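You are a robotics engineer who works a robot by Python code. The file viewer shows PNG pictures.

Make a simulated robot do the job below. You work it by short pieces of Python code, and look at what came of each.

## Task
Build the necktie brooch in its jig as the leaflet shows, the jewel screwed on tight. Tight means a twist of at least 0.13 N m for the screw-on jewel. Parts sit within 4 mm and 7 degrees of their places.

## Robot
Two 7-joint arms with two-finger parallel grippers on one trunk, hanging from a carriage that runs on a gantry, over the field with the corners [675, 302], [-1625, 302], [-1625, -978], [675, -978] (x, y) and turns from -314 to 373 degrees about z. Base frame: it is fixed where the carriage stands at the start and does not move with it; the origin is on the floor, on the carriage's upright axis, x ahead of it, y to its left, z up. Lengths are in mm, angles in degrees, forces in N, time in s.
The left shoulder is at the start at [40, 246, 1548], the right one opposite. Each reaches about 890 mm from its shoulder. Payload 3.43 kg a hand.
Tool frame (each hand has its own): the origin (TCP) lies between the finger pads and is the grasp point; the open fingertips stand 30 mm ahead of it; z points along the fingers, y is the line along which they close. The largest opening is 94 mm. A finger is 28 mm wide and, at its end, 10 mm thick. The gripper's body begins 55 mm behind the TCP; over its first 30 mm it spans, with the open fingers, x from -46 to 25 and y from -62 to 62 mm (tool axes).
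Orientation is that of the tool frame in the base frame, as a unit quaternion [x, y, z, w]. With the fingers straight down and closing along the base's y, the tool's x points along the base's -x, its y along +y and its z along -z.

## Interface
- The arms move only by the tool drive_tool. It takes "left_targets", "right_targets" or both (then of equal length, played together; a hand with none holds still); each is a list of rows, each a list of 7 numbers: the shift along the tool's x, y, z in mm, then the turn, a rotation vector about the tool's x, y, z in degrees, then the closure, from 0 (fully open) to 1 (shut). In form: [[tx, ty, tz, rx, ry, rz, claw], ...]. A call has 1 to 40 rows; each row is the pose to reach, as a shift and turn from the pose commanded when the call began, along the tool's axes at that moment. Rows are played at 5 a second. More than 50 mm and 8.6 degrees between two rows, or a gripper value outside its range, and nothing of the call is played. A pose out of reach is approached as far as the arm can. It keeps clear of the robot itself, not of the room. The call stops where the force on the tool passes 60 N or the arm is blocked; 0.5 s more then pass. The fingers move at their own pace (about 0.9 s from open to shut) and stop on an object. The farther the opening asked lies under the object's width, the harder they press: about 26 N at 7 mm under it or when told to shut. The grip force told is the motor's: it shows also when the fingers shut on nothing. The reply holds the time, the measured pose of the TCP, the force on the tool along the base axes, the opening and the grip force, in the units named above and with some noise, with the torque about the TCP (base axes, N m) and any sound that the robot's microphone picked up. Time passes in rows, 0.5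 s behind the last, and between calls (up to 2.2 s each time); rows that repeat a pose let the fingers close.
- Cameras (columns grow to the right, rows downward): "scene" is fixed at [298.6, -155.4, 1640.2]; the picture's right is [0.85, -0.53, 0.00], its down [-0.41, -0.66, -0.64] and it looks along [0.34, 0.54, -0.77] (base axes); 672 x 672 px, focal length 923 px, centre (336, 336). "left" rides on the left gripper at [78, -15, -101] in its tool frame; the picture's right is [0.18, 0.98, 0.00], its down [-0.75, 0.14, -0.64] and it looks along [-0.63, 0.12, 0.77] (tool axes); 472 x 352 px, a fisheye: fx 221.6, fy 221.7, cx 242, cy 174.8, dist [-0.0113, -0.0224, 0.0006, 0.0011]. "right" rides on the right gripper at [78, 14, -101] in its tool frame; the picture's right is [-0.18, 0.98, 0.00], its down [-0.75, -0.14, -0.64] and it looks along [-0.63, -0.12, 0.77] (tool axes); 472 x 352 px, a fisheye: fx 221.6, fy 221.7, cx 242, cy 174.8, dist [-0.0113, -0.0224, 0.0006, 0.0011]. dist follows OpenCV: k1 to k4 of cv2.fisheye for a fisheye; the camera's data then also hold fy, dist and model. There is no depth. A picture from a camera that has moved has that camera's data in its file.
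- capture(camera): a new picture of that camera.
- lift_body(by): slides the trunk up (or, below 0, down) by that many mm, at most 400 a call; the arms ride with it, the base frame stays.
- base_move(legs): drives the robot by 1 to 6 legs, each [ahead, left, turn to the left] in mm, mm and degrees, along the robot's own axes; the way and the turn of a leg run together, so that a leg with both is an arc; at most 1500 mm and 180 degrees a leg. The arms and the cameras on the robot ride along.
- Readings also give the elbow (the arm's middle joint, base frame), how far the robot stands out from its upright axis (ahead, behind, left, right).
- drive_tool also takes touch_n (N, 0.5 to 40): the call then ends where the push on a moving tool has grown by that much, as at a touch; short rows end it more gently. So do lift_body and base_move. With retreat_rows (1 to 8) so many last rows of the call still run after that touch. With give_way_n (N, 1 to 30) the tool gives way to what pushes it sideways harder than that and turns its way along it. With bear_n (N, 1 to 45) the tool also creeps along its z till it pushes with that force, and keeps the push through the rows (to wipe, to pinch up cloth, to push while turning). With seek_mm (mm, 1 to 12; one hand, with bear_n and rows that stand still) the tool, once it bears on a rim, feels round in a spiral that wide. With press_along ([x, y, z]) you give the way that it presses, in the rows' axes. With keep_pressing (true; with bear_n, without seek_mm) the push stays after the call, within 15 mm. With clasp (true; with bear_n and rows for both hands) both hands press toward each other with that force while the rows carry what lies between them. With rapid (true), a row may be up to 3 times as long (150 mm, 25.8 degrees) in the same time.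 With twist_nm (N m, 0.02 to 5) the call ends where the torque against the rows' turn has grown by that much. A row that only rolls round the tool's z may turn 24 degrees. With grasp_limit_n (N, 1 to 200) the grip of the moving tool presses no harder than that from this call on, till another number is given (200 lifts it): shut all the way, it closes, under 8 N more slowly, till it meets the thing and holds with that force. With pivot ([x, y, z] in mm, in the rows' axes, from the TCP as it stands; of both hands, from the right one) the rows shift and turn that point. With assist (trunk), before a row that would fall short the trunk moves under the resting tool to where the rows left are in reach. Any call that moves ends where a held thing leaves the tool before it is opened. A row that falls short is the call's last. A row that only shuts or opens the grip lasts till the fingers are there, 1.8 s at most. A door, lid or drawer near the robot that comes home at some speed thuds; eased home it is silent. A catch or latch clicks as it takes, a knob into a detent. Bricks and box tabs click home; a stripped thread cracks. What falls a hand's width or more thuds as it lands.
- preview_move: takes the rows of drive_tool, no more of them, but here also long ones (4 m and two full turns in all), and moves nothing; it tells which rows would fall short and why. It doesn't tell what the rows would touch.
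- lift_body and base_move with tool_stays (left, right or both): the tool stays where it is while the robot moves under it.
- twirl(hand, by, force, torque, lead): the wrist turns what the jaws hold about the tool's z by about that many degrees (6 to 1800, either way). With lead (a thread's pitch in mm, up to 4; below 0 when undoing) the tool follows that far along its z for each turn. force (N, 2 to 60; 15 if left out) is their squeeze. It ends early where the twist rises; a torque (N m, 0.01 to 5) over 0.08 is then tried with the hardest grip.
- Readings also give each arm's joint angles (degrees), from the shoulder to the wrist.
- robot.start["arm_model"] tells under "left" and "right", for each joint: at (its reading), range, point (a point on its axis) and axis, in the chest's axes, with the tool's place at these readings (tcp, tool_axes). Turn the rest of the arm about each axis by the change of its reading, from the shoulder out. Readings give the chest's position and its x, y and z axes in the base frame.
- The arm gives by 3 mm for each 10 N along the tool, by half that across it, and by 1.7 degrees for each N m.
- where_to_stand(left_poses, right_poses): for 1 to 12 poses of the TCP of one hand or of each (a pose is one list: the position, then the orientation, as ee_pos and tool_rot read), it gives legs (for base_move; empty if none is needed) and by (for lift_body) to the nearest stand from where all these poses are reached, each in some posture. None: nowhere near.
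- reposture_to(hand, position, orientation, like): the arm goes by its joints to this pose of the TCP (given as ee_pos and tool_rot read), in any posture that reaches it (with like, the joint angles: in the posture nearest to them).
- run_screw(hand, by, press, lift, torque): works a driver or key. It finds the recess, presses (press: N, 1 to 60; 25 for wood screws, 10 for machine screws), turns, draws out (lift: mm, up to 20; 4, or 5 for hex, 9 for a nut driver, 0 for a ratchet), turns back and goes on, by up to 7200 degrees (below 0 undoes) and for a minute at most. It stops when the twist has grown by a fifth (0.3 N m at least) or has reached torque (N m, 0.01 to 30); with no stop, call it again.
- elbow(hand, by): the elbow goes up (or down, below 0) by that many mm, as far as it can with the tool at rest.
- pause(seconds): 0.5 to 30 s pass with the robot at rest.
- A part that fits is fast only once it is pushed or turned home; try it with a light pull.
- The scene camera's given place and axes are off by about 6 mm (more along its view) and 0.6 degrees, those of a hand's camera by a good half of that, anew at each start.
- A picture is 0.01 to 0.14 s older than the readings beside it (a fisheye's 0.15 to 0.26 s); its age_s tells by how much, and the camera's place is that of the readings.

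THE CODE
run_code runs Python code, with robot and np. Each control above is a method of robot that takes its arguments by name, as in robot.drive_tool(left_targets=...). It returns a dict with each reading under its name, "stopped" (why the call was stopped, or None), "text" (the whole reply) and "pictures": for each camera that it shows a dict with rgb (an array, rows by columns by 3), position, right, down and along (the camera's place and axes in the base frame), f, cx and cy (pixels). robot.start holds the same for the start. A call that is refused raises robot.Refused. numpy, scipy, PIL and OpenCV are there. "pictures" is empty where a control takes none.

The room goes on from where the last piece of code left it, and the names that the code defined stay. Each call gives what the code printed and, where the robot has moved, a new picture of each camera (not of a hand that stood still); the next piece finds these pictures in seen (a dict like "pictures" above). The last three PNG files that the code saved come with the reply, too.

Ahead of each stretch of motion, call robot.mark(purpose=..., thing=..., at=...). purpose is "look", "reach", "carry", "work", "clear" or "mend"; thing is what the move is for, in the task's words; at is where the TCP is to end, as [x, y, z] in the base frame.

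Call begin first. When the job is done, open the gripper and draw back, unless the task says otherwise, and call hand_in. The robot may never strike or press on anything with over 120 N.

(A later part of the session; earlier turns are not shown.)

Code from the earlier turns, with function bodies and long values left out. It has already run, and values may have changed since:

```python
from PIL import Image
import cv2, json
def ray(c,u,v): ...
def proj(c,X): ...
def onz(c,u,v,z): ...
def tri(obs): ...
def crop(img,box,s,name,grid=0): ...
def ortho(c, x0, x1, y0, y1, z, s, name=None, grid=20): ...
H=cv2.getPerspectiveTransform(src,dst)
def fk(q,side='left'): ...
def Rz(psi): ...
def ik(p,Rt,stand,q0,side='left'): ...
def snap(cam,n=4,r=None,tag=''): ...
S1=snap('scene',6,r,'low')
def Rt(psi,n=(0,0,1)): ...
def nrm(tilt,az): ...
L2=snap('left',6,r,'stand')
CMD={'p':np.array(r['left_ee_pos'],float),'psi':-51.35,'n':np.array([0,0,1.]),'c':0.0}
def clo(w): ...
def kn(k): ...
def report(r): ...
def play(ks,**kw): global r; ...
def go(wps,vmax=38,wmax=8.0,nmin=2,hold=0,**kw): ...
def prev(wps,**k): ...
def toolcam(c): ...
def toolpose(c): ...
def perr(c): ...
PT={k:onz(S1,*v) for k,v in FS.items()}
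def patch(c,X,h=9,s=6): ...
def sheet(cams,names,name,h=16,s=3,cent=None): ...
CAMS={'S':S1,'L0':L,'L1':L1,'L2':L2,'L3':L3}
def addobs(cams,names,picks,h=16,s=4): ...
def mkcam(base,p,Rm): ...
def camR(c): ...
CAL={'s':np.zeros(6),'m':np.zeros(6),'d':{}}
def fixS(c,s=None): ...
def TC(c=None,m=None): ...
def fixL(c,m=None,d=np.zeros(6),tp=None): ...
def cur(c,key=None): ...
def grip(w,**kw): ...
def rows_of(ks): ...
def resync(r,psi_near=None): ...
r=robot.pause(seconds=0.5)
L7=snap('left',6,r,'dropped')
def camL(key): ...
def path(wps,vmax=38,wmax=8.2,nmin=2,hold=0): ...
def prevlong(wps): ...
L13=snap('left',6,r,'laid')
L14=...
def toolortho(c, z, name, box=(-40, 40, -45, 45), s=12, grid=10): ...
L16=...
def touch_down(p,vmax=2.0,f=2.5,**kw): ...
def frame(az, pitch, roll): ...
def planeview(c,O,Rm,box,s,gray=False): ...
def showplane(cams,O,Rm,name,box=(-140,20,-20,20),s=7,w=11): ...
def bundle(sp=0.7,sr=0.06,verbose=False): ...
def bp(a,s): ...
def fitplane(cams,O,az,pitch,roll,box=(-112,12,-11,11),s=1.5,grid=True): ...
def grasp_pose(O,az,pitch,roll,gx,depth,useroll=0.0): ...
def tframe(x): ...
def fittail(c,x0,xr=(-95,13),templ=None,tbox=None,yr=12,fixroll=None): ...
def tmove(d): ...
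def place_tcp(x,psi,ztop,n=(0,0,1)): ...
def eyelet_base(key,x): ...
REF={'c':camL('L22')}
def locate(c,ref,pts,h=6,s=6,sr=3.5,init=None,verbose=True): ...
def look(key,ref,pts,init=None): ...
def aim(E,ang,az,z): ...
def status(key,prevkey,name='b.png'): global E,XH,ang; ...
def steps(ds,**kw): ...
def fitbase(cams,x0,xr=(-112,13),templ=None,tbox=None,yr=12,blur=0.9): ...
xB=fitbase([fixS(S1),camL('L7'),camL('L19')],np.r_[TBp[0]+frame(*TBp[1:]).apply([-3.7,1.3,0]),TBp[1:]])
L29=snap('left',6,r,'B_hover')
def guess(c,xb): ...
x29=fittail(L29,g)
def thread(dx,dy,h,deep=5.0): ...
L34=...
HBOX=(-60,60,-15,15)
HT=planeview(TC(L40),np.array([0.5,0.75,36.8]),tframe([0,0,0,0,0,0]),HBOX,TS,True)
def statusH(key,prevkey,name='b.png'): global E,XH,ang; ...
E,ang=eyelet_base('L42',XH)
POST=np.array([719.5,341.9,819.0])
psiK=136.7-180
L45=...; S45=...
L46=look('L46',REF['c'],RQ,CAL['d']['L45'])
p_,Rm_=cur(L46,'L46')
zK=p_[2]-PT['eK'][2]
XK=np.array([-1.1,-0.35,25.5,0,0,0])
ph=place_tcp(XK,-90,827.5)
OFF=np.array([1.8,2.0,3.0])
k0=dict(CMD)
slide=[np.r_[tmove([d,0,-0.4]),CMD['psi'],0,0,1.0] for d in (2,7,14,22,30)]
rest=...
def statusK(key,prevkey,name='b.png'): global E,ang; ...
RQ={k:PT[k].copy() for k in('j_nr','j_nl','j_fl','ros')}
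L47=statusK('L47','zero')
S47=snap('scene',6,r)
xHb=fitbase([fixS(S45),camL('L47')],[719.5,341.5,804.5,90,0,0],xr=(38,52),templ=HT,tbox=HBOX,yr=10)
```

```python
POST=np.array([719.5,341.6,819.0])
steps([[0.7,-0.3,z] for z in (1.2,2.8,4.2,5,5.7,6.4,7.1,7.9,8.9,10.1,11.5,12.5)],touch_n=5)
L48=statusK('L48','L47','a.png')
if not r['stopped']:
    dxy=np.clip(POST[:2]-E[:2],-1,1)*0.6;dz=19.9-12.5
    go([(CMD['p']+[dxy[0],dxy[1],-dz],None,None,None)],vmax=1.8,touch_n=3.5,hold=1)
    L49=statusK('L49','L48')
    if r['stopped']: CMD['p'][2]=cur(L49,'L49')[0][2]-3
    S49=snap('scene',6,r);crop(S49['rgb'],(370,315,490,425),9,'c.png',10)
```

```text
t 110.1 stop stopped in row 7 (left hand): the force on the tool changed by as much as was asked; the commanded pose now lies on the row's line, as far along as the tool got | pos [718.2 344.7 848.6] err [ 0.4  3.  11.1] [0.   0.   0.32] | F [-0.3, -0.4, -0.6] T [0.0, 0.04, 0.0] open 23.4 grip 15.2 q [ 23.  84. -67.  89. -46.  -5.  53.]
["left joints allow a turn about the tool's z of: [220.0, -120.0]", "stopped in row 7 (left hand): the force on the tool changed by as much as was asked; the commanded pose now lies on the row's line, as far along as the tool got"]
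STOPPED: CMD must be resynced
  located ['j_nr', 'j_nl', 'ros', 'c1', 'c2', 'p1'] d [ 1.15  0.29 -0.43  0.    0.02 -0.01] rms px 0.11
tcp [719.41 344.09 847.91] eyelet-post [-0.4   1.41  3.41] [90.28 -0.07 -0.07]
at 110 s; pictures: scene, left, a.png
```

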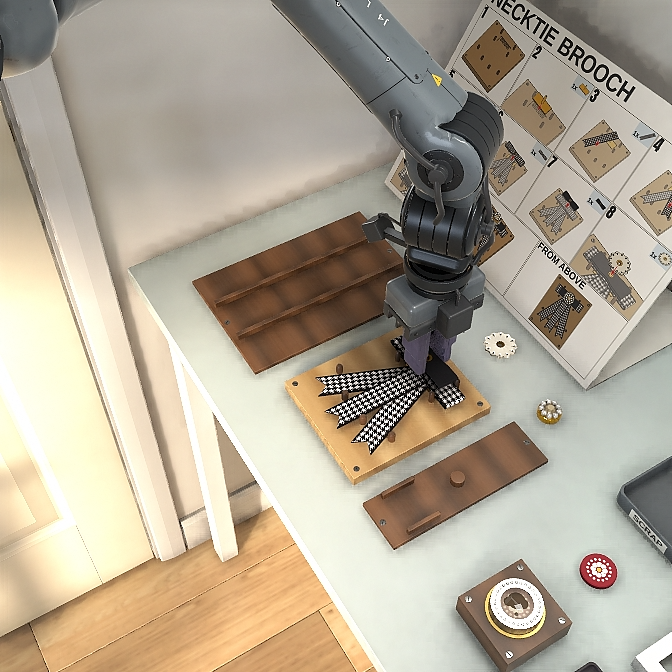

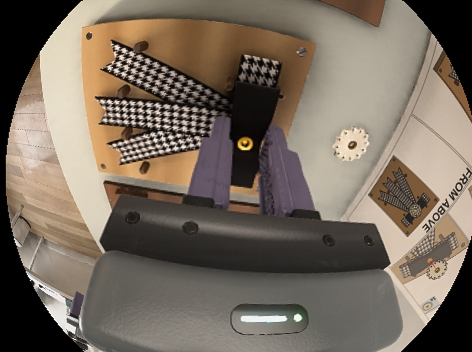

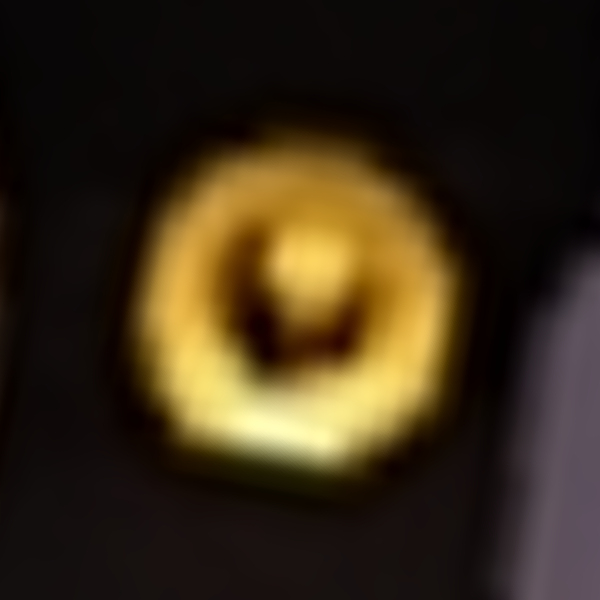

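```python
CMD['p'][2]=847.9-4.0
steps([[-0.9,0.1,z] for z in (0.0,0.3,0.9,1.7,2.7,4,5.5)],touch_n=6)
L49=statusK('L49','L48','a.png')
if not r['stopped']:
    dxy=np.clip(POST[:2]-E[:2],-1,1)*0.5;dz=12.5-5.5
    go([(CMD['p']+[dxy[0],dxy[1],-dz],None,None,None)],vmax=1.8,touch_n=3.5,hold=1)
    L50=statusK('L50','L49')
    if r['stopped']: CMD['p'][2]=cur(L50,'L50')[0][2]-4
    S50=snap('scene',6,r);crop(S50['rgb'],(370,315,490,425),9,'c.png',10)
```

```text
t 111.9 stop None | pos [719.3 341.7 841.3] err [1.4 0.9 2.9] [0.   0.   0.32] | F [-0.7, -0.2, 0.0] T [0.01, 0.04, 0.01] open 23.4 grip 16.1 q [ 22.  82. -67.  88. -45.  -5.  53.]
["left joints allow a turn about the tool's z of: [220.0, -120.0]"]
  located ['j_nr', 'j_nl', 'j_fl', 'ros', 'c1', 'c2', 'p1'] d [ 0.26  0.52  2.5  -0.04  0.01  0.03] rms px 0.07
tcp [719.29 342.95 842.24] eyelet-post [-0.51  0.3  -2.26] [90.34 -0.1  -0.1 ]
t 113.5 stop None | pos [718.6 342.6 836.4] err [0.5 1.9 5. ] [0.   0.   0.32] | F [0.6, -0.1, 0.3] T [0.01, -0.05, 0.02] open 23.4 grip 14.9 q [ 22.  82. -67.  87. -45.  -6.  53.]
["left joints allow a turn about the tool's z of: [220.0, -120.0]"]
  located ['j_nr', 'j_nl', 'j_fl', 'ros', 'c1', 'c2', 'p1'] d [ 1.46  0.46 -0.21  0.05  0.   -0.02] rms px 0.07
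tcp [718.4  342.84 835.47] eyelet-post [-1.4   0.2  -9.03] [90.32 -0.15 -0.11]
at 114 s; pictures: scene, left, a.png, b.png, c.png
```

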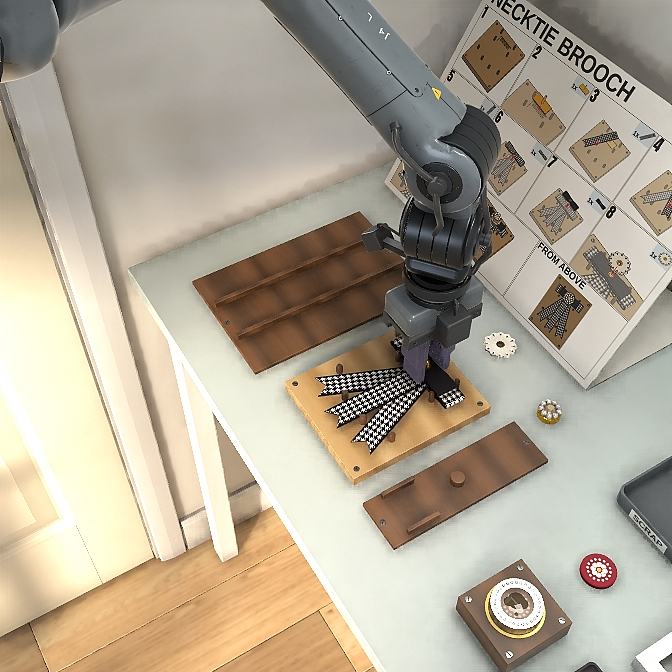

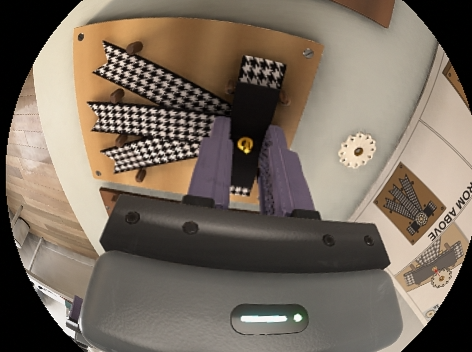

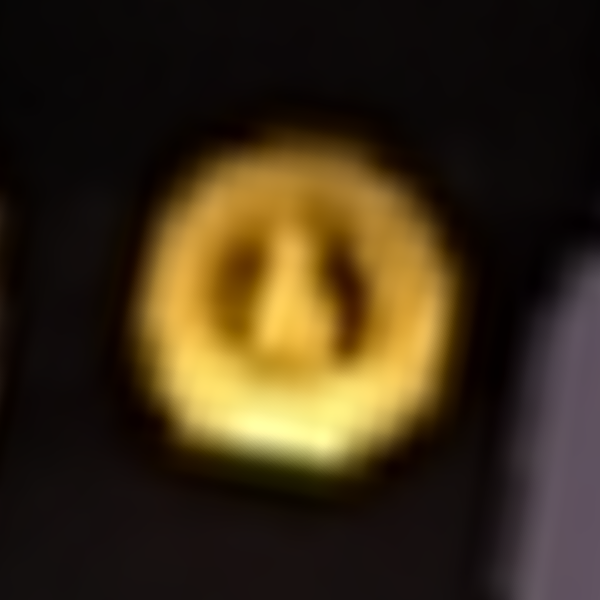

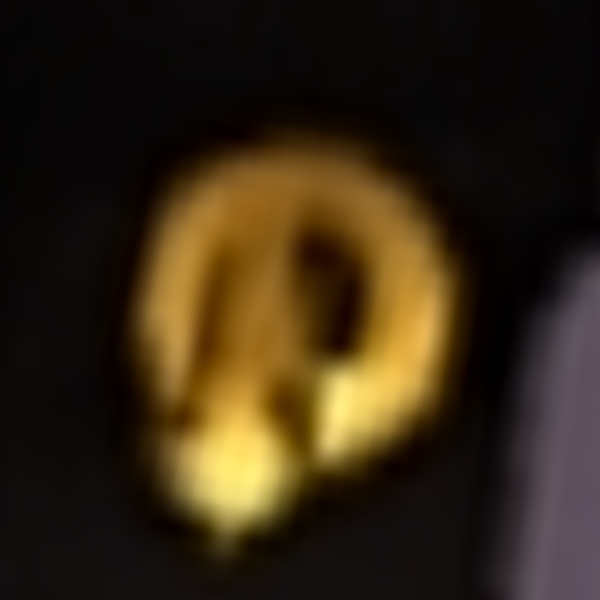

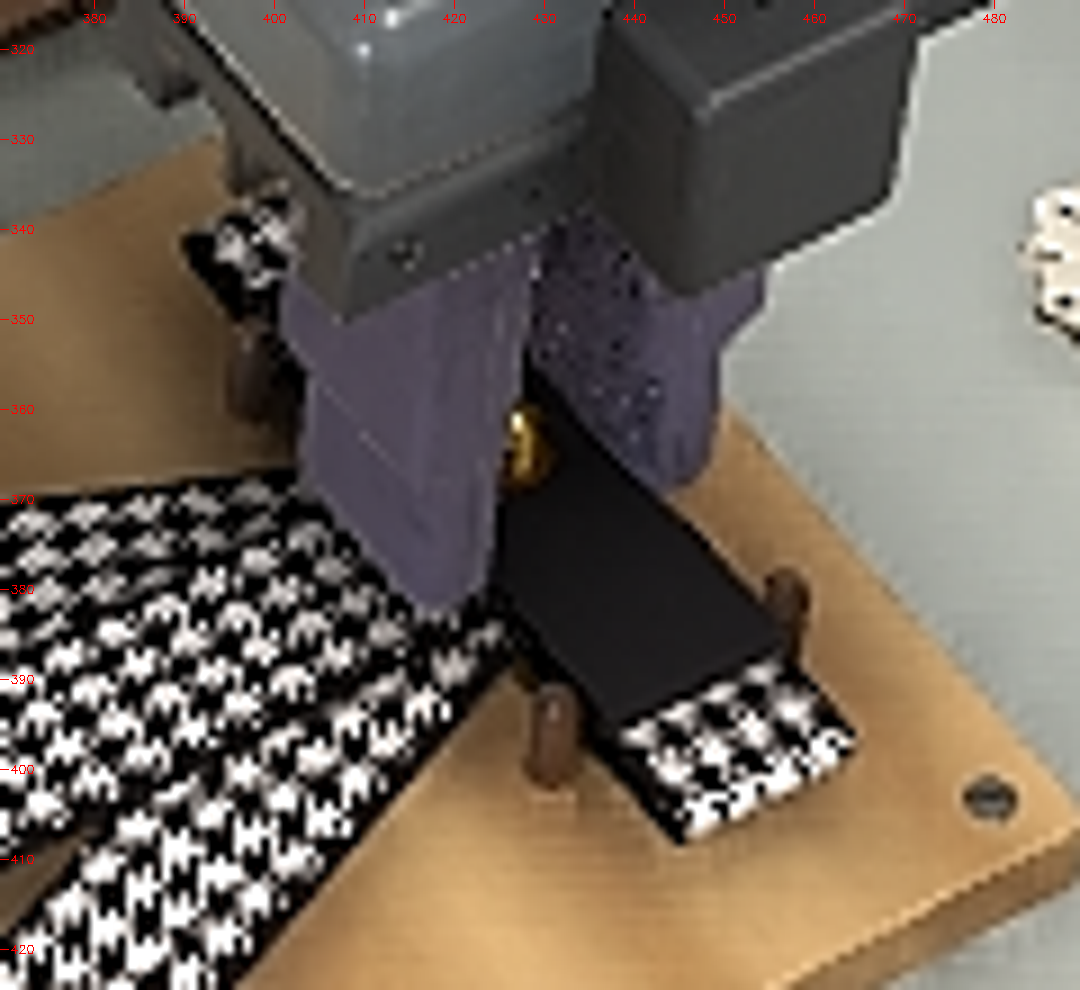

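```python
p_,Rm_=toolpose(L29);CAL['d']['L29']=np.r_[xB[:3]-(p_+Rm_.apply(x29[:3])),0,0,0]
CAL['d']['L32']=np.array([0.42,-0.63,-0.86,0.05,0,-0.38]);CAL['d']['L34']=np.array([0.49,-0.04,-0.45,-0.01,-0.31,-0.29])
print(PT['ros'],PT['jew'])
a=np.hstack([ortho(c,800,850,313,363,782.8,8,None,10) for c in (camL('L29'),camL('L50'),fixS(S1))])
b_=np.hstack([ortho(c,788,838,207,257,789.5,8,None,10) for c in (camL('L2'),camL('L34'),fixS(S1))])
Image.fromarray(np.vstack([a,b_])).save('a.png')
def zoom(c,X,h,n=400):
    u,v=proj(c,X);M=np.float32([[n/(2*h),0,n/2-u*n/(2*h)],[0,n/(2*h),n/2-v*n/(2*h)]]);return cv2.warpAffine(c['rgb'],M,(n,n),flags=cv2.INTER_CUBIC)
J=PT['jew']-[0,0,3]
Image.fromarray(np.vstack([np.hstack([zoom(fixL(c),J,20) for c in(L13,L14,L34)]),np.hstack([zoom(fixL(c),J,20) for c in(L16,L7,L2)])])).save('b.png')
Image.fromarray(cv2.warpPerspective(S1['rgb'],np.diag([2.2,1.5,1])@np.array([[1,0,-700],[0,1,-390],[0,0,1]])@H,(1100,1180),flags=cv2.INTER_CUBIC)).save('c.png')
```

```text
[825.97554977 338.98721719 782.0204789 ] [812.47252892 231.66102517 790.71142485]
at 114 s; pictures: a.png, b.png, c.png
```

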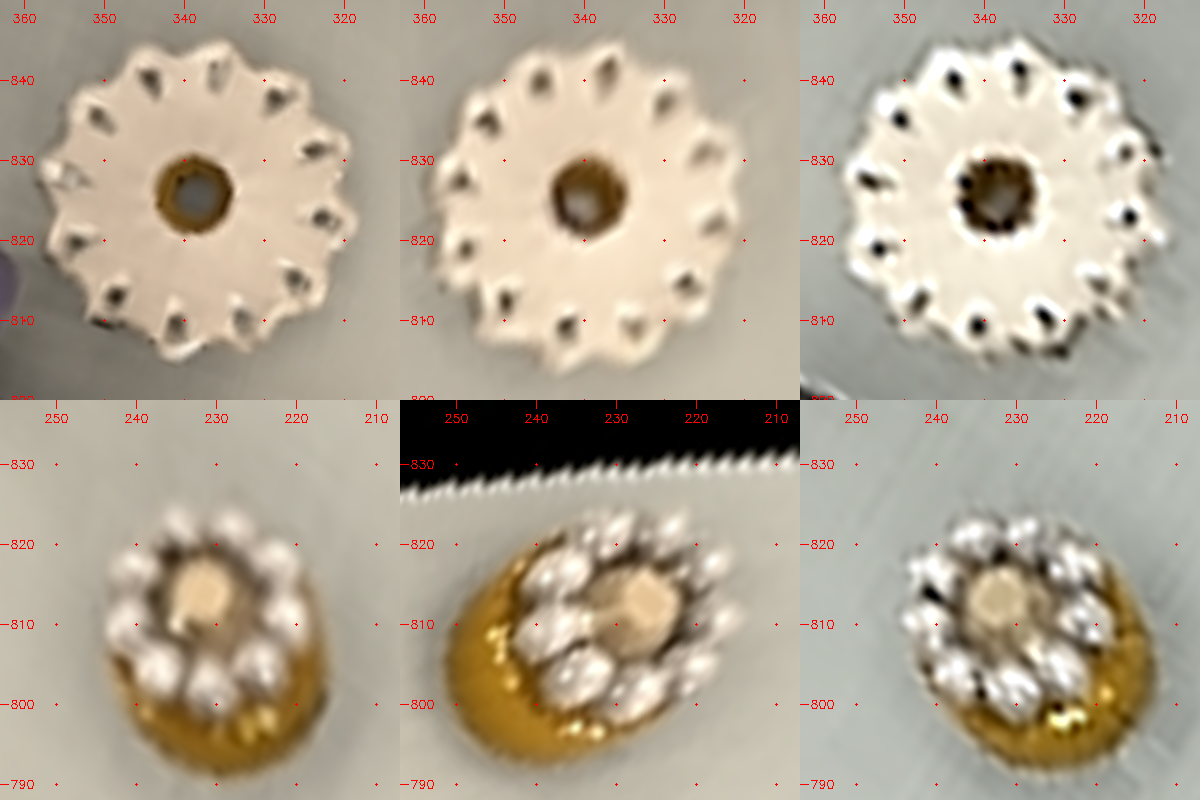

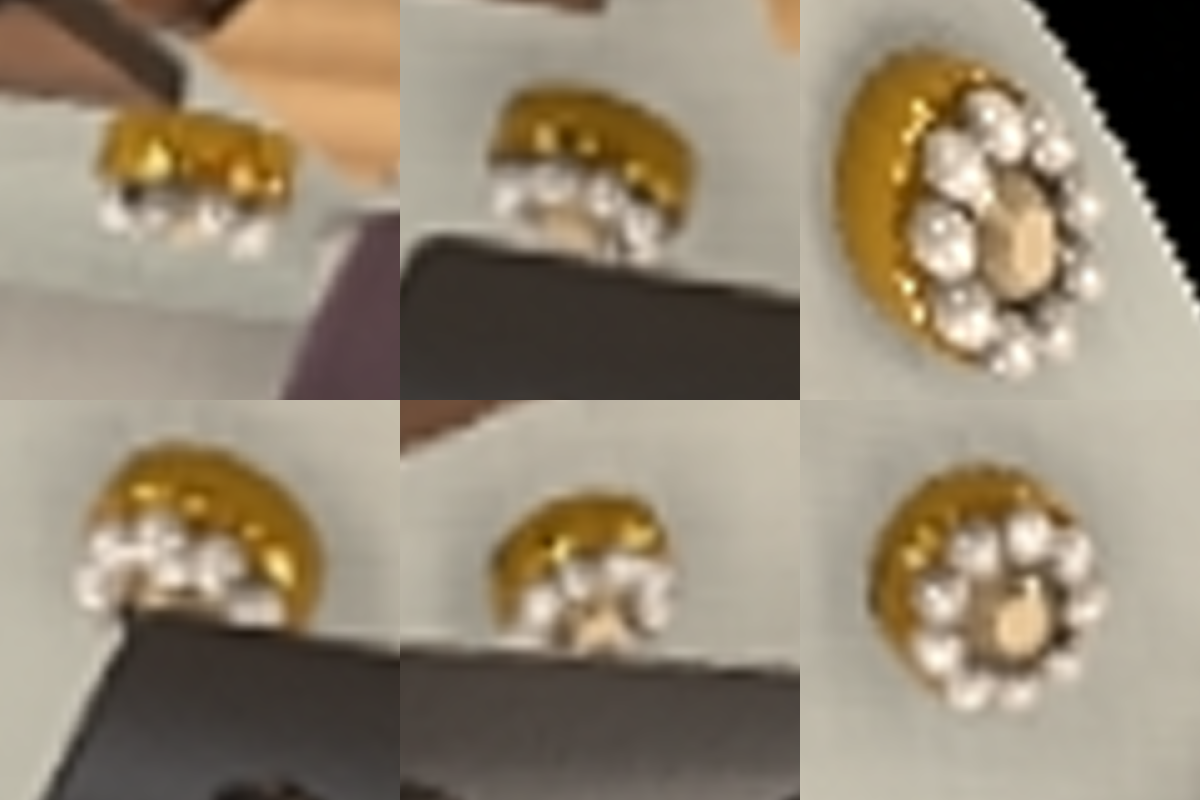

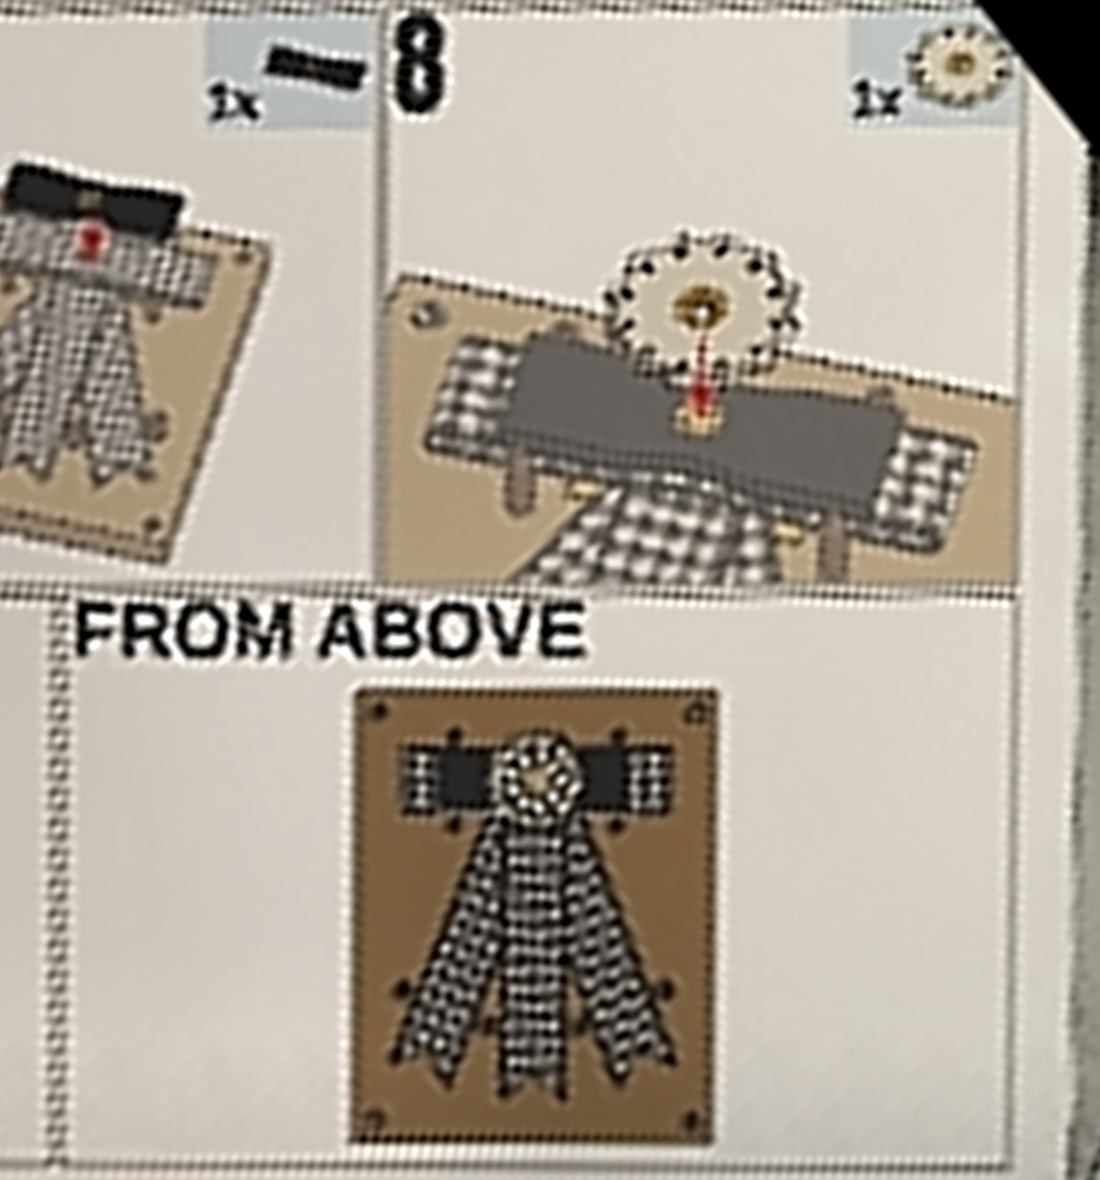

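```python
robot.mark(purpose='clear',thing='black bow',at=[719,342,856])
p=CMD['p']+[0.7,0,-0.3]
play([np.r_[p,CMD['psi'],0,0,1.0],np.r_[p,CMD['psi'],0,0,clo(34)]])
OFF=np.array([1.5,2.0,3.5])
pR=np.array([825.7,338.9,809.6])
wps=[(CMD['p']+[1,0,21],None,None,clo(40)),([800,339,850],-86,None,clo(48)),(pR+[0,0,11]-OFF,-85,None,None)]
x=prev(wps+[(pR-OFF-[0,0,3],None,None,None)])
if 'every row' in x['text']:
    robot.mark(purpose='reach',thing='lace rosette',at=[float(v) for v in pR])
    go(wps,vmax=30,hold=2)
    L51=snap('left',6,r,'R_hover');perr(L51);S51=snap('scene',6,r);CAMS['L51']=L51
    toolortho(L51,38.6,'b.png',(-45,45,-45,45),9)
    ortho(fixS(S51),570,770,250,450,808,5,'a.png',10)
    VC={'L51':fixL(L51)};NM=['j_fr','j_nl','j_fl','j_nr','ros'];sheet(VC,NM,'c.png',8,12)
```

```text
t 114.5 stop None | pos [720.6 342.4 834.9] err [1.8 1.7 3.8] [0.   0.   0.32] | F [0.2, 0.1, 0.1] T [0.03, 0.0, 0.01] open 33.5 grip 0.0 q [ 22.  82. -67.  87. -45.  -6.  52.]
["left joints allow a turn about the tool's z of: [220.0, -120.0]"]
6 every row is in reach
t 116.4 stop None | pos [823.9 340.8 820.8] err [-0.3  3.9  3.7] [ 0.16  0.01 -0.06] | F [0.3, -0.6, -0.1] T [0.0, -0.02, 0.01] open 48.5 grip 0.0 q [ 34.  66. -65.  51. -56.   1.  36.]
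["left joints allow a turn about the tool's z of: [240.0, -360.0]"]
  cam-derived [824.65 339.46 819.43] err [0.45 2.56 2.33] [0.26 0.05 0.09]
at 116 s; pictures: scene, left, b.png, a.png, c.png
```

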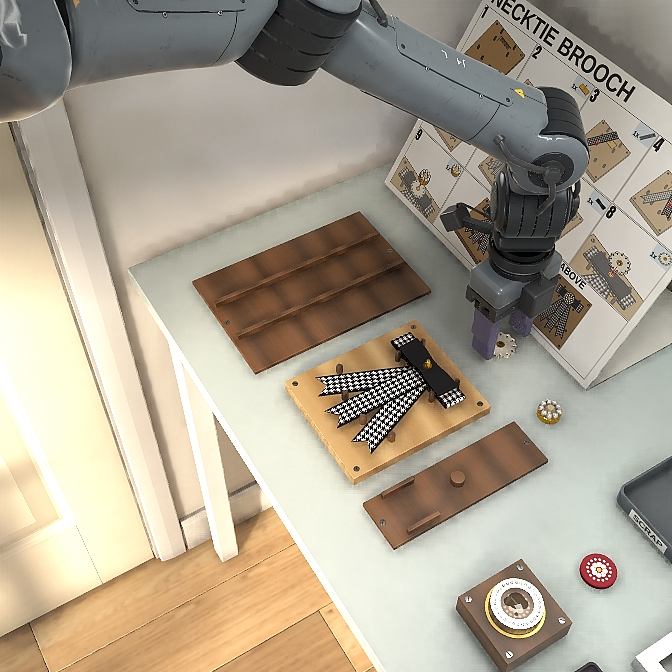

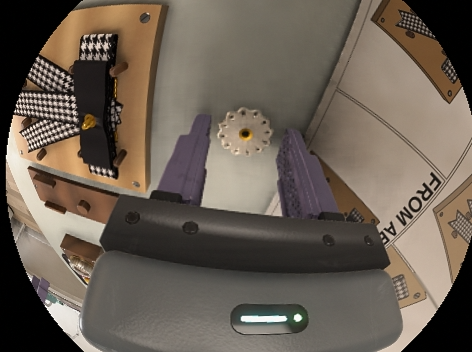

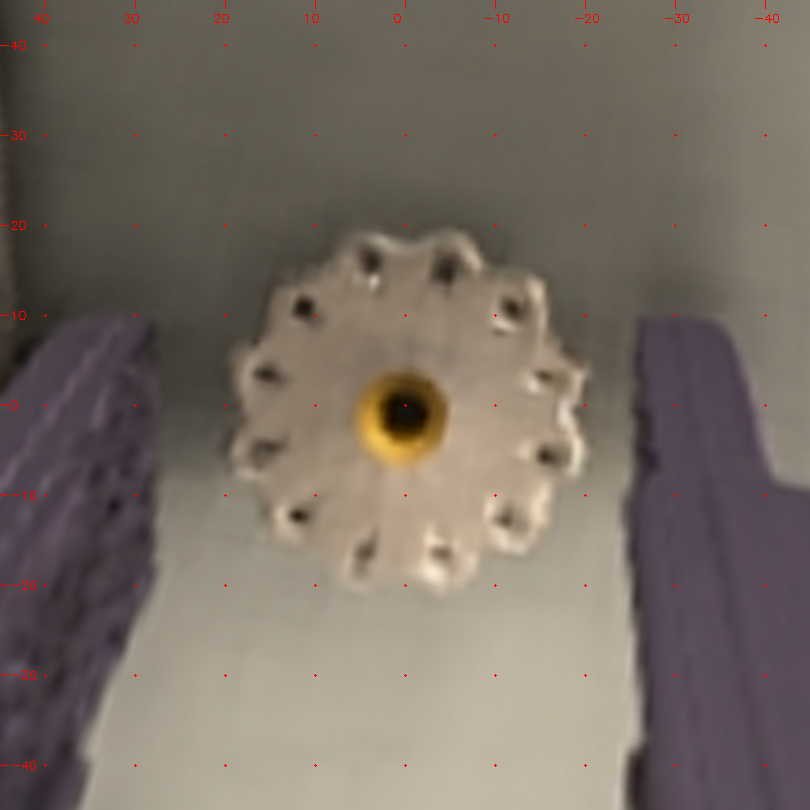

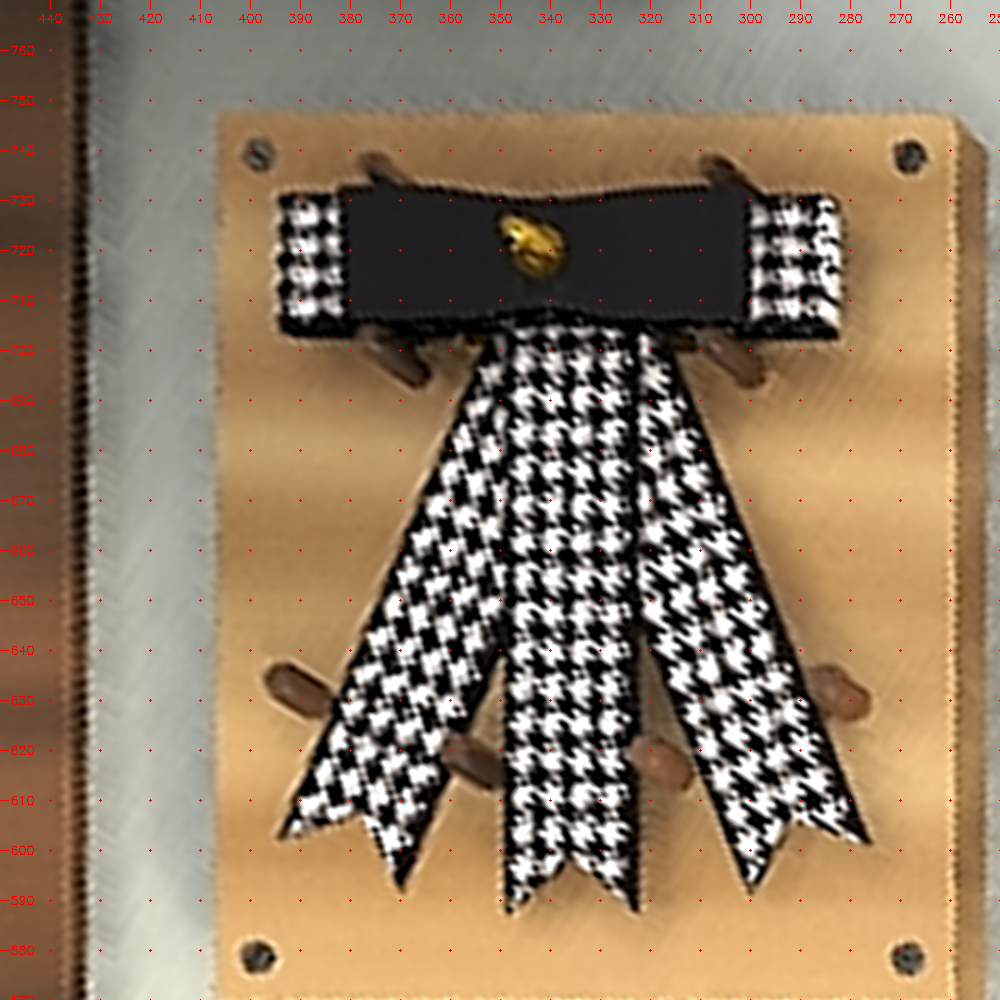

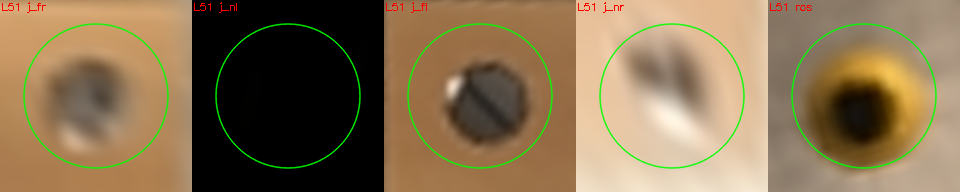

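```python
z0=CMD['p'][2]
steps([[0,0,z] for z in (1.5,4,6.5,8.2,9.3,10.1,10.8,11.5,12.2,12.9)],touch_n=2.5)
RQ2={k:PT[k].copy() for k in('j_fr','j_fl')};RQ2.update(h1=np.array([719.5,390,805.]),h2=np.array([719.5,293,804.5]),t3=np.array([680,342,798.3]))
addobs(VC,NM,[(87,104),(487,103),(864,110)],8,12);bundle(sp=0.8,sr=0.15);CAL['d']['zero']=np.zeros(6)
ref51=camL('L51');print(cur(L51,'L51')[0].round(2),PT['ros'].round(2))
L52=look('L52',ref51,RQ2);zz=cur(L52,'L52')[0][2];print('tcp',cur(L52,'L52')[0].round(2))
if r['stopped']: CMD['p'][2]=z0-(cur(L51,'L51')[0][2]-zz)
if zz<811:
    grip(0,grasp_limit_n=12)
    L53=look('L53',ref51,RQ2);print('tcp',cur(L53,'L53')[0].round(2));zR=cur(L53,'L53')[0][2]-PT['ros'][2];print(zR)
    toolortho(L53,zR,'b.png',(-30,30,-30,30),15)
```

```text
t 119.0 stop stopped in row 10 (left hand): the force on the tool changed by as much as was asked; the commanded pose now lies on the row's line, as far along as the tool got | pos [825.9 338.9 810.4] err [1.7 2.  6.2] [ 0.16  0.01 -0.06] | F [-0.2, -0.6, -0.2] T [0.02, 0.0, -0.04] open 48.5 grip 0.1 q [ 34.  64. -65.  48. -55.   2.  35.]
["left joints allow a turn about the tool's z of: [240.0, -360.0]", "stopped in row 10 (left hand): the force on the tool changed by as much as was asked; the commanded pose now lies on the row's line, as far along as the tool got"]
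STOPPED: CMD must be resynced
cost 60.2 scene [-0.76 -3.61 -3.32  0.34  0.05  0.49] mount [-1.47 -1.65  0.11  0.06 -0.32  0.1 ]
[825.34 340.07 820.44] [825.74 339.06 782.  ]
  located ['j_fl', 'h1', 'h2', 't3'] d [0.46 0.01 1.51 0.01 0.   0.05] rms px 0.08
tcp [825.78 339.2  809.97]
t 120.1 stop None | pos [826.2 340.3 809.8] err [2.  3.4 3.2] [ 0.16  0.01 -0.06] | F [0.0, -1.0, 0.3] T [-0.02, -0.01, 0.0] open 38.6 grip 10.9 q [ 34.  64. -65.  48. -55.   2.  35.]
["left joints allow a turn about the tool's z of: [240.0, -360.0]"]
  located ['j_fl', 'h1', 'h2', 't3'] d [-0.53  0.64  0.42  0.02  0.    0.13] rms px 0.05
tcp [825.9  339.33 810.15]
28.15112797950883
at 120 s; pictures: scene, left, b.png
```

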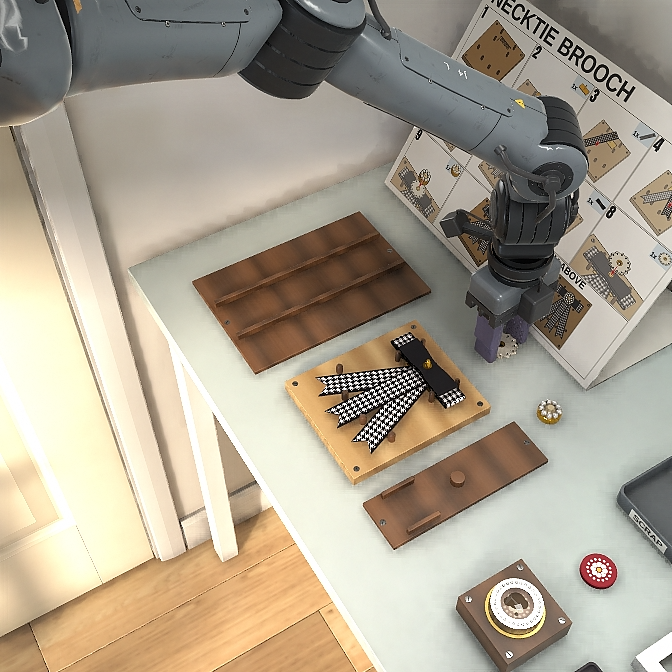

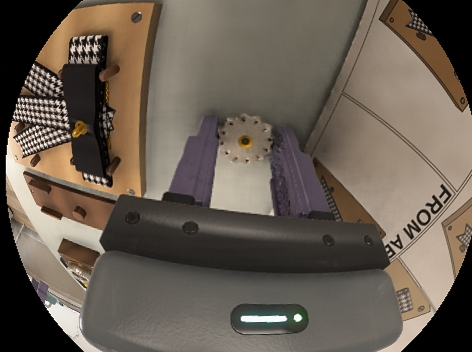

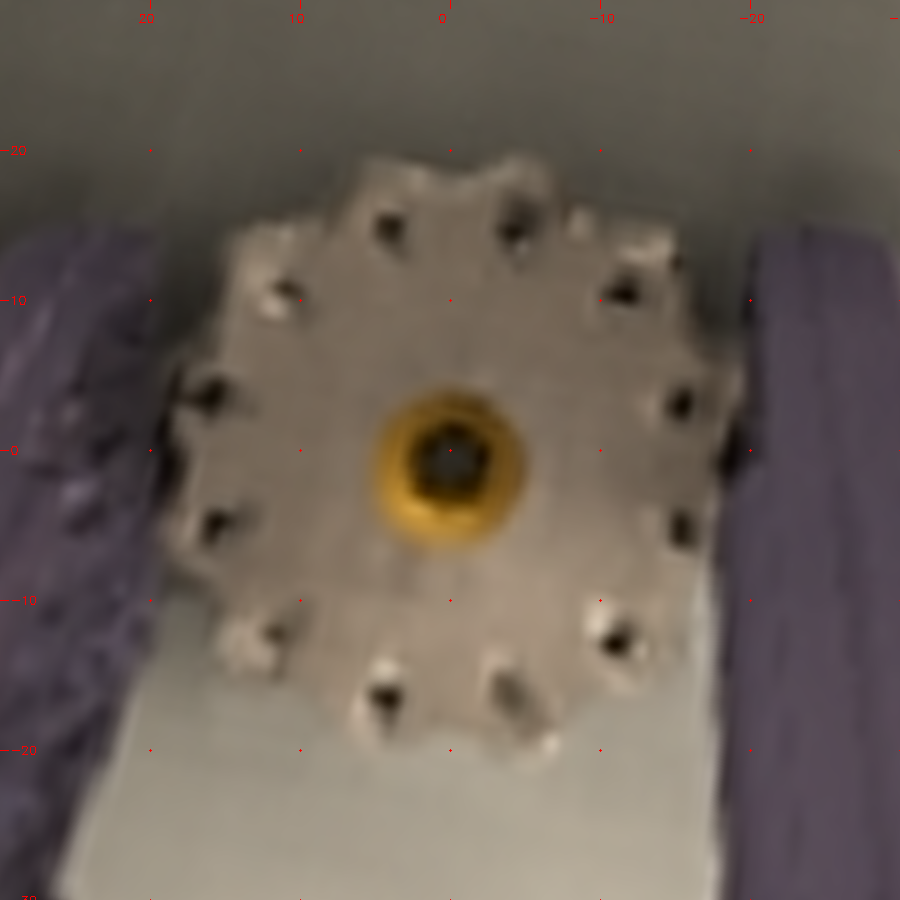

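```python
XK=np.array([-1.2,0.05,28.0,0,0,0])
POST=np.array([719.4,341.7,819.0])
ph=place_tcp(XK,-75,824.5);print(ph)
OFF=np.array([1.0,2.3,4.0])
wps=[(CMD['p']+[-2,0,30],None,None,None),([775,339,857],-80,None,None),(ph-OFF+[8,0,4],-75.5,None,None),(ph-OFF,-75,None,None)]
x=prev(wps,vmax=24)
if 'every row' in x['text']:
    robot.mark(purpose='carry',thing='lace rosette onto the post',at=[float(ph[0]),float(ph[1]),840])
    go(wps,vmax=24,hold=2)
    RQ={k:PT[k].copy() for k in('j_nr','j_nl','j_fl')};RQ.update(c1=np.array([755.5,417,793.2]),c2=np.array([575.5,417,793.2]),p1=np.array([636,397,799.]),p2=np.array([635.5,287.7,799.]))
    REF['c']=camL('L42')
    L54=statusK('L54','zero');S54=snap('scene',6,r)
    toolortho(L54,XK[2],'a.png',(-30,30,-30,30),15)
    ortho(fixS(S54),690,750,300,380,E[2],12,'c.png',10)
    xHb=fitbase([fixS(S51),camL('L54')],[719.5,341.5,804.5,90,0,0],xr=(44,53),templ=HT,tbox=HBOX,yr=10)
```

```text
[719.04112085 342.84617004 852.5       ]
8 every row is in reach
t 122.3 stop None | pos [720.6 342.8 851.3] err [2.6 2.3 2.8] [ 0.27 -0.21 -0.05] | F [0.1, 0.0, 0.0] T [-0.01, 0.01, -0.01] open 38.6 grip 10.7 q [ 19.  83. -62.  89. -47.  -6.  68.]
["left joints allow a turn about the tool's z of: [240.0, -100.0]"]
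  located ['j_nr', 'j_fl', 'c1', 'p1', 'p2'] d [ 1.33  0.68 -0.27 -0.03  0.02  0.01] rms px 0.05
tcp [720.43 342.74 851.  ] eyelet-post [1.4  0.02 4.  ] [104.94  -0.24  -0.09]
base: eyelet [719.83 341.72 806.1 ] [90.25 -1.93  0.9 ] ncc 0.97
at 122 s; pictures: scene, left, b.png, a.png, c.png
```

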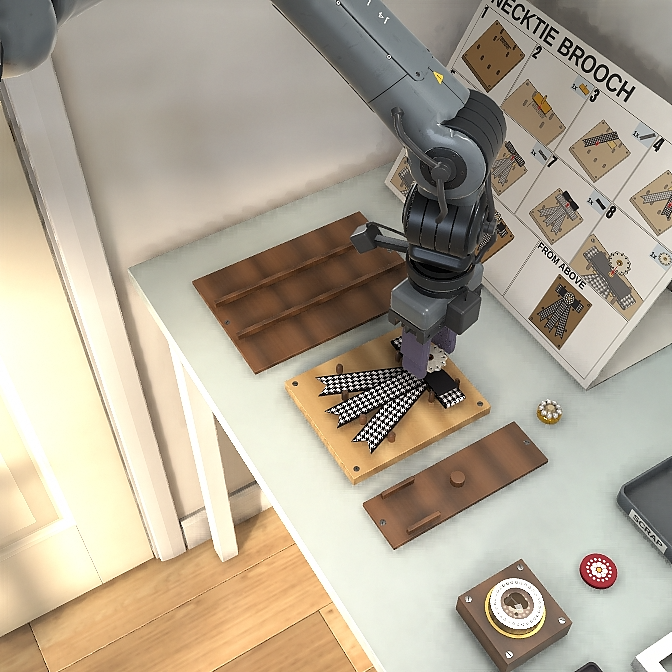

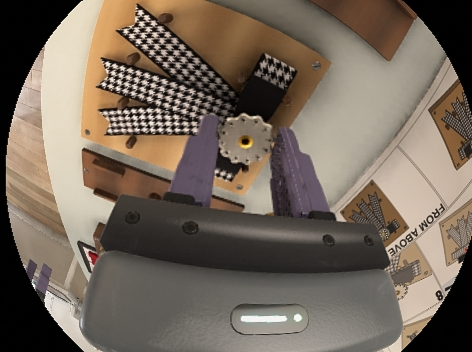

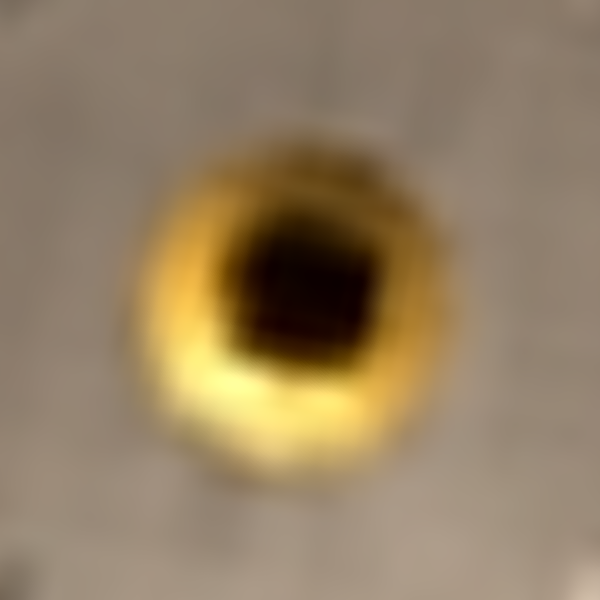

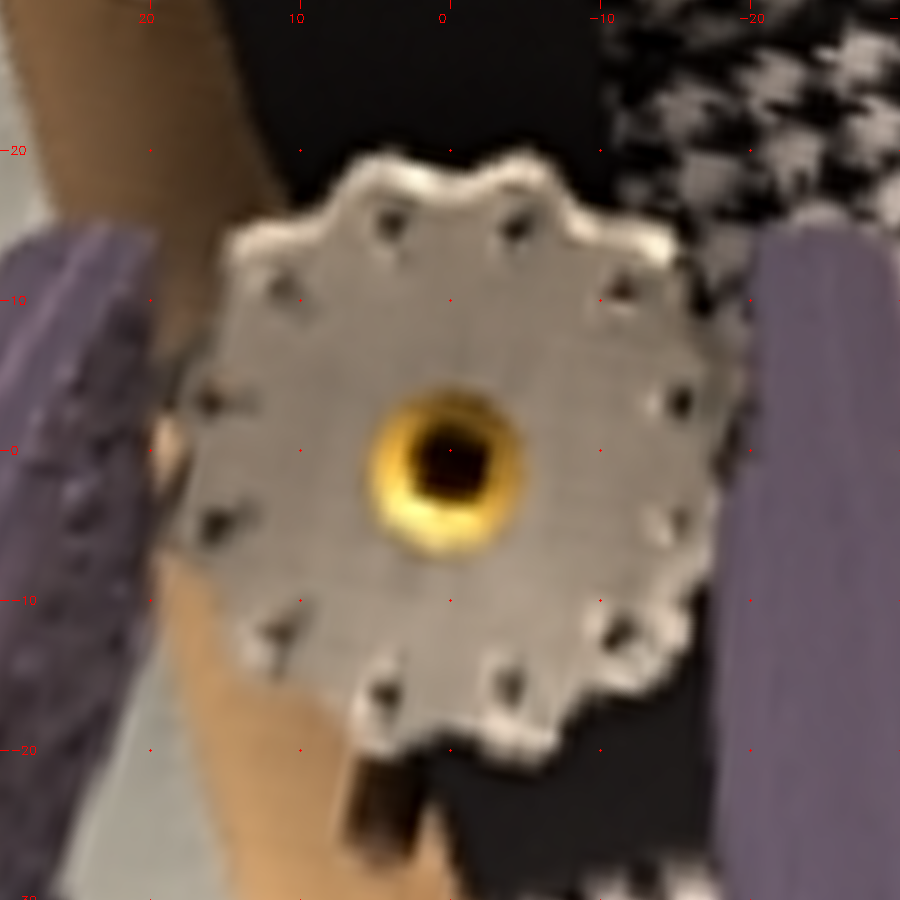

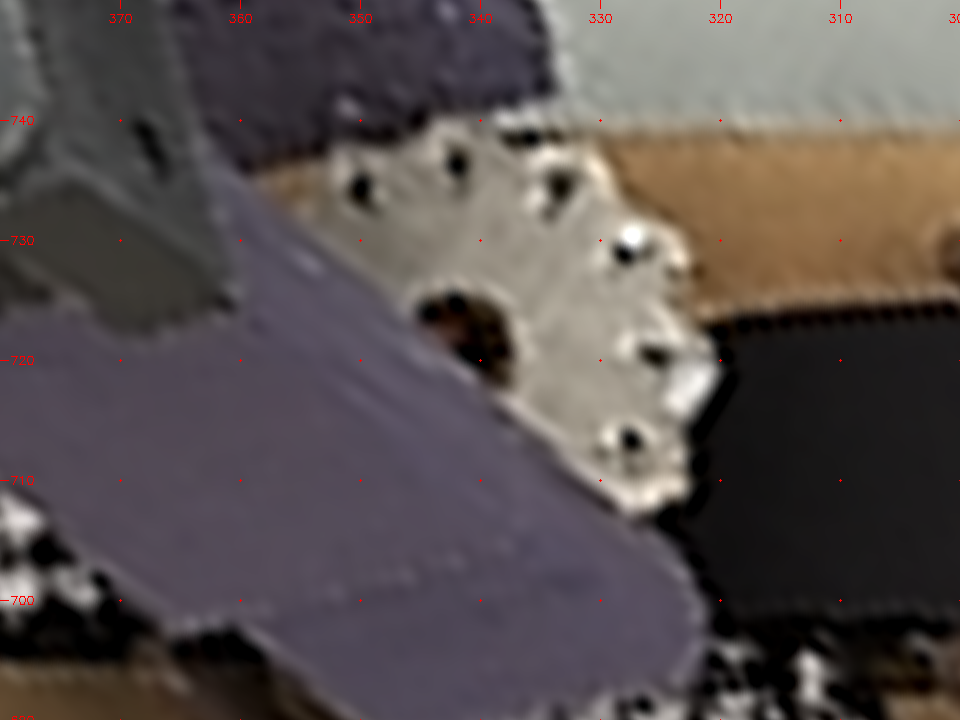

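```python
def bsteps(ds,**kw):
    ks=[np.r_[CMD['p']+d,CMD['psi'],CMD['n'][:2],CMD['c']] for d in ds];return play(ks,**kw)
REF['c']=camL('L54');z0=CMD['p'][2]
bsteps([[-1.0,-0.1,-z] for z in (0,0.3,0.8,1.4,2.0,2.7,3.5,4.5,5.7)],touch_n=4)
L55=statusK('L55','L54','a.png')
if r['stopped']: CMD['p'][2]=z0-(cur(L54,'L54')[0][2]-cur(L55,'L55')[0][2])
else:
    dxy=np.clip(POST[:2]-E[:2],-1,1)*0.5;dz=11.2-5.7
    go([(CMD['p']+[dxy[0],dxy[1],-dz],None,None,None)],vmax=1.6,touch_n=3,hold=1)
    L56=statusK('L56','L55')
    if r['stopped']: CMD['p'][2]=z0-(cur(L54,'L54')[0][2]-cur(L56,'L56')[0][2])
    S56=snap('scene',6,r);crop(S56['rgb'],(370,315,490,425),9,'c.png',10)
```

```text
t 124.4 stop None | pos [719.3 343.7 845.9] err [2.3 3.3 3.1] [ 0.27 -0.21 -0.05] | F [0.6, 0.9, 0.3] T [-0.01, 0.0, -0.02] open 38.6 grip 10.0 q [ 19.  83. -62.  88. -46.  -6.  68.]
["left joints allow a turn about the tool's z of: [240.0, -100.0]"]
  located ['j_nr', 'j_nl', 'j_fl', 'c1', 'p1', 'p2'] d [ 1.67  0.04  1.3   0.09  0.03 -0.11] rms px 0.41
tcp [719.11 342.43 847.3 ] eyelet-post [ 0.02 -0.26  0.29] [104.92  -0.31   0.01]
t 126.0 stop None | pos [720.  341.  841.8] err [3.  0.4 4.5] [ 0.27 -0.21 -0.05] | F [0.5, 0.6, -0.8] T [0.01, -0.03, -0.01] open 38.6 grip 10.3 q [ 18.  82. -62.  88. -46.  -6.  67.]
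["left joints allow a turn about the tool's z of: [240.0, -100.0]"]
  located ['j_nr', 'j_nl', 'j_fl', 'c1', 'p1', 'p2'] d [ 0.61  0.8  -0.35  0.03  0.07  0.  ] rms px 0.71
tcp [719.28 342.28 840.84] eyelet-post [ 0.26 -0.44 -6.17] [104.95  -0.24  -0.11]
at 126 s; pictures: scene, left, a.png, b.png, c.png
```

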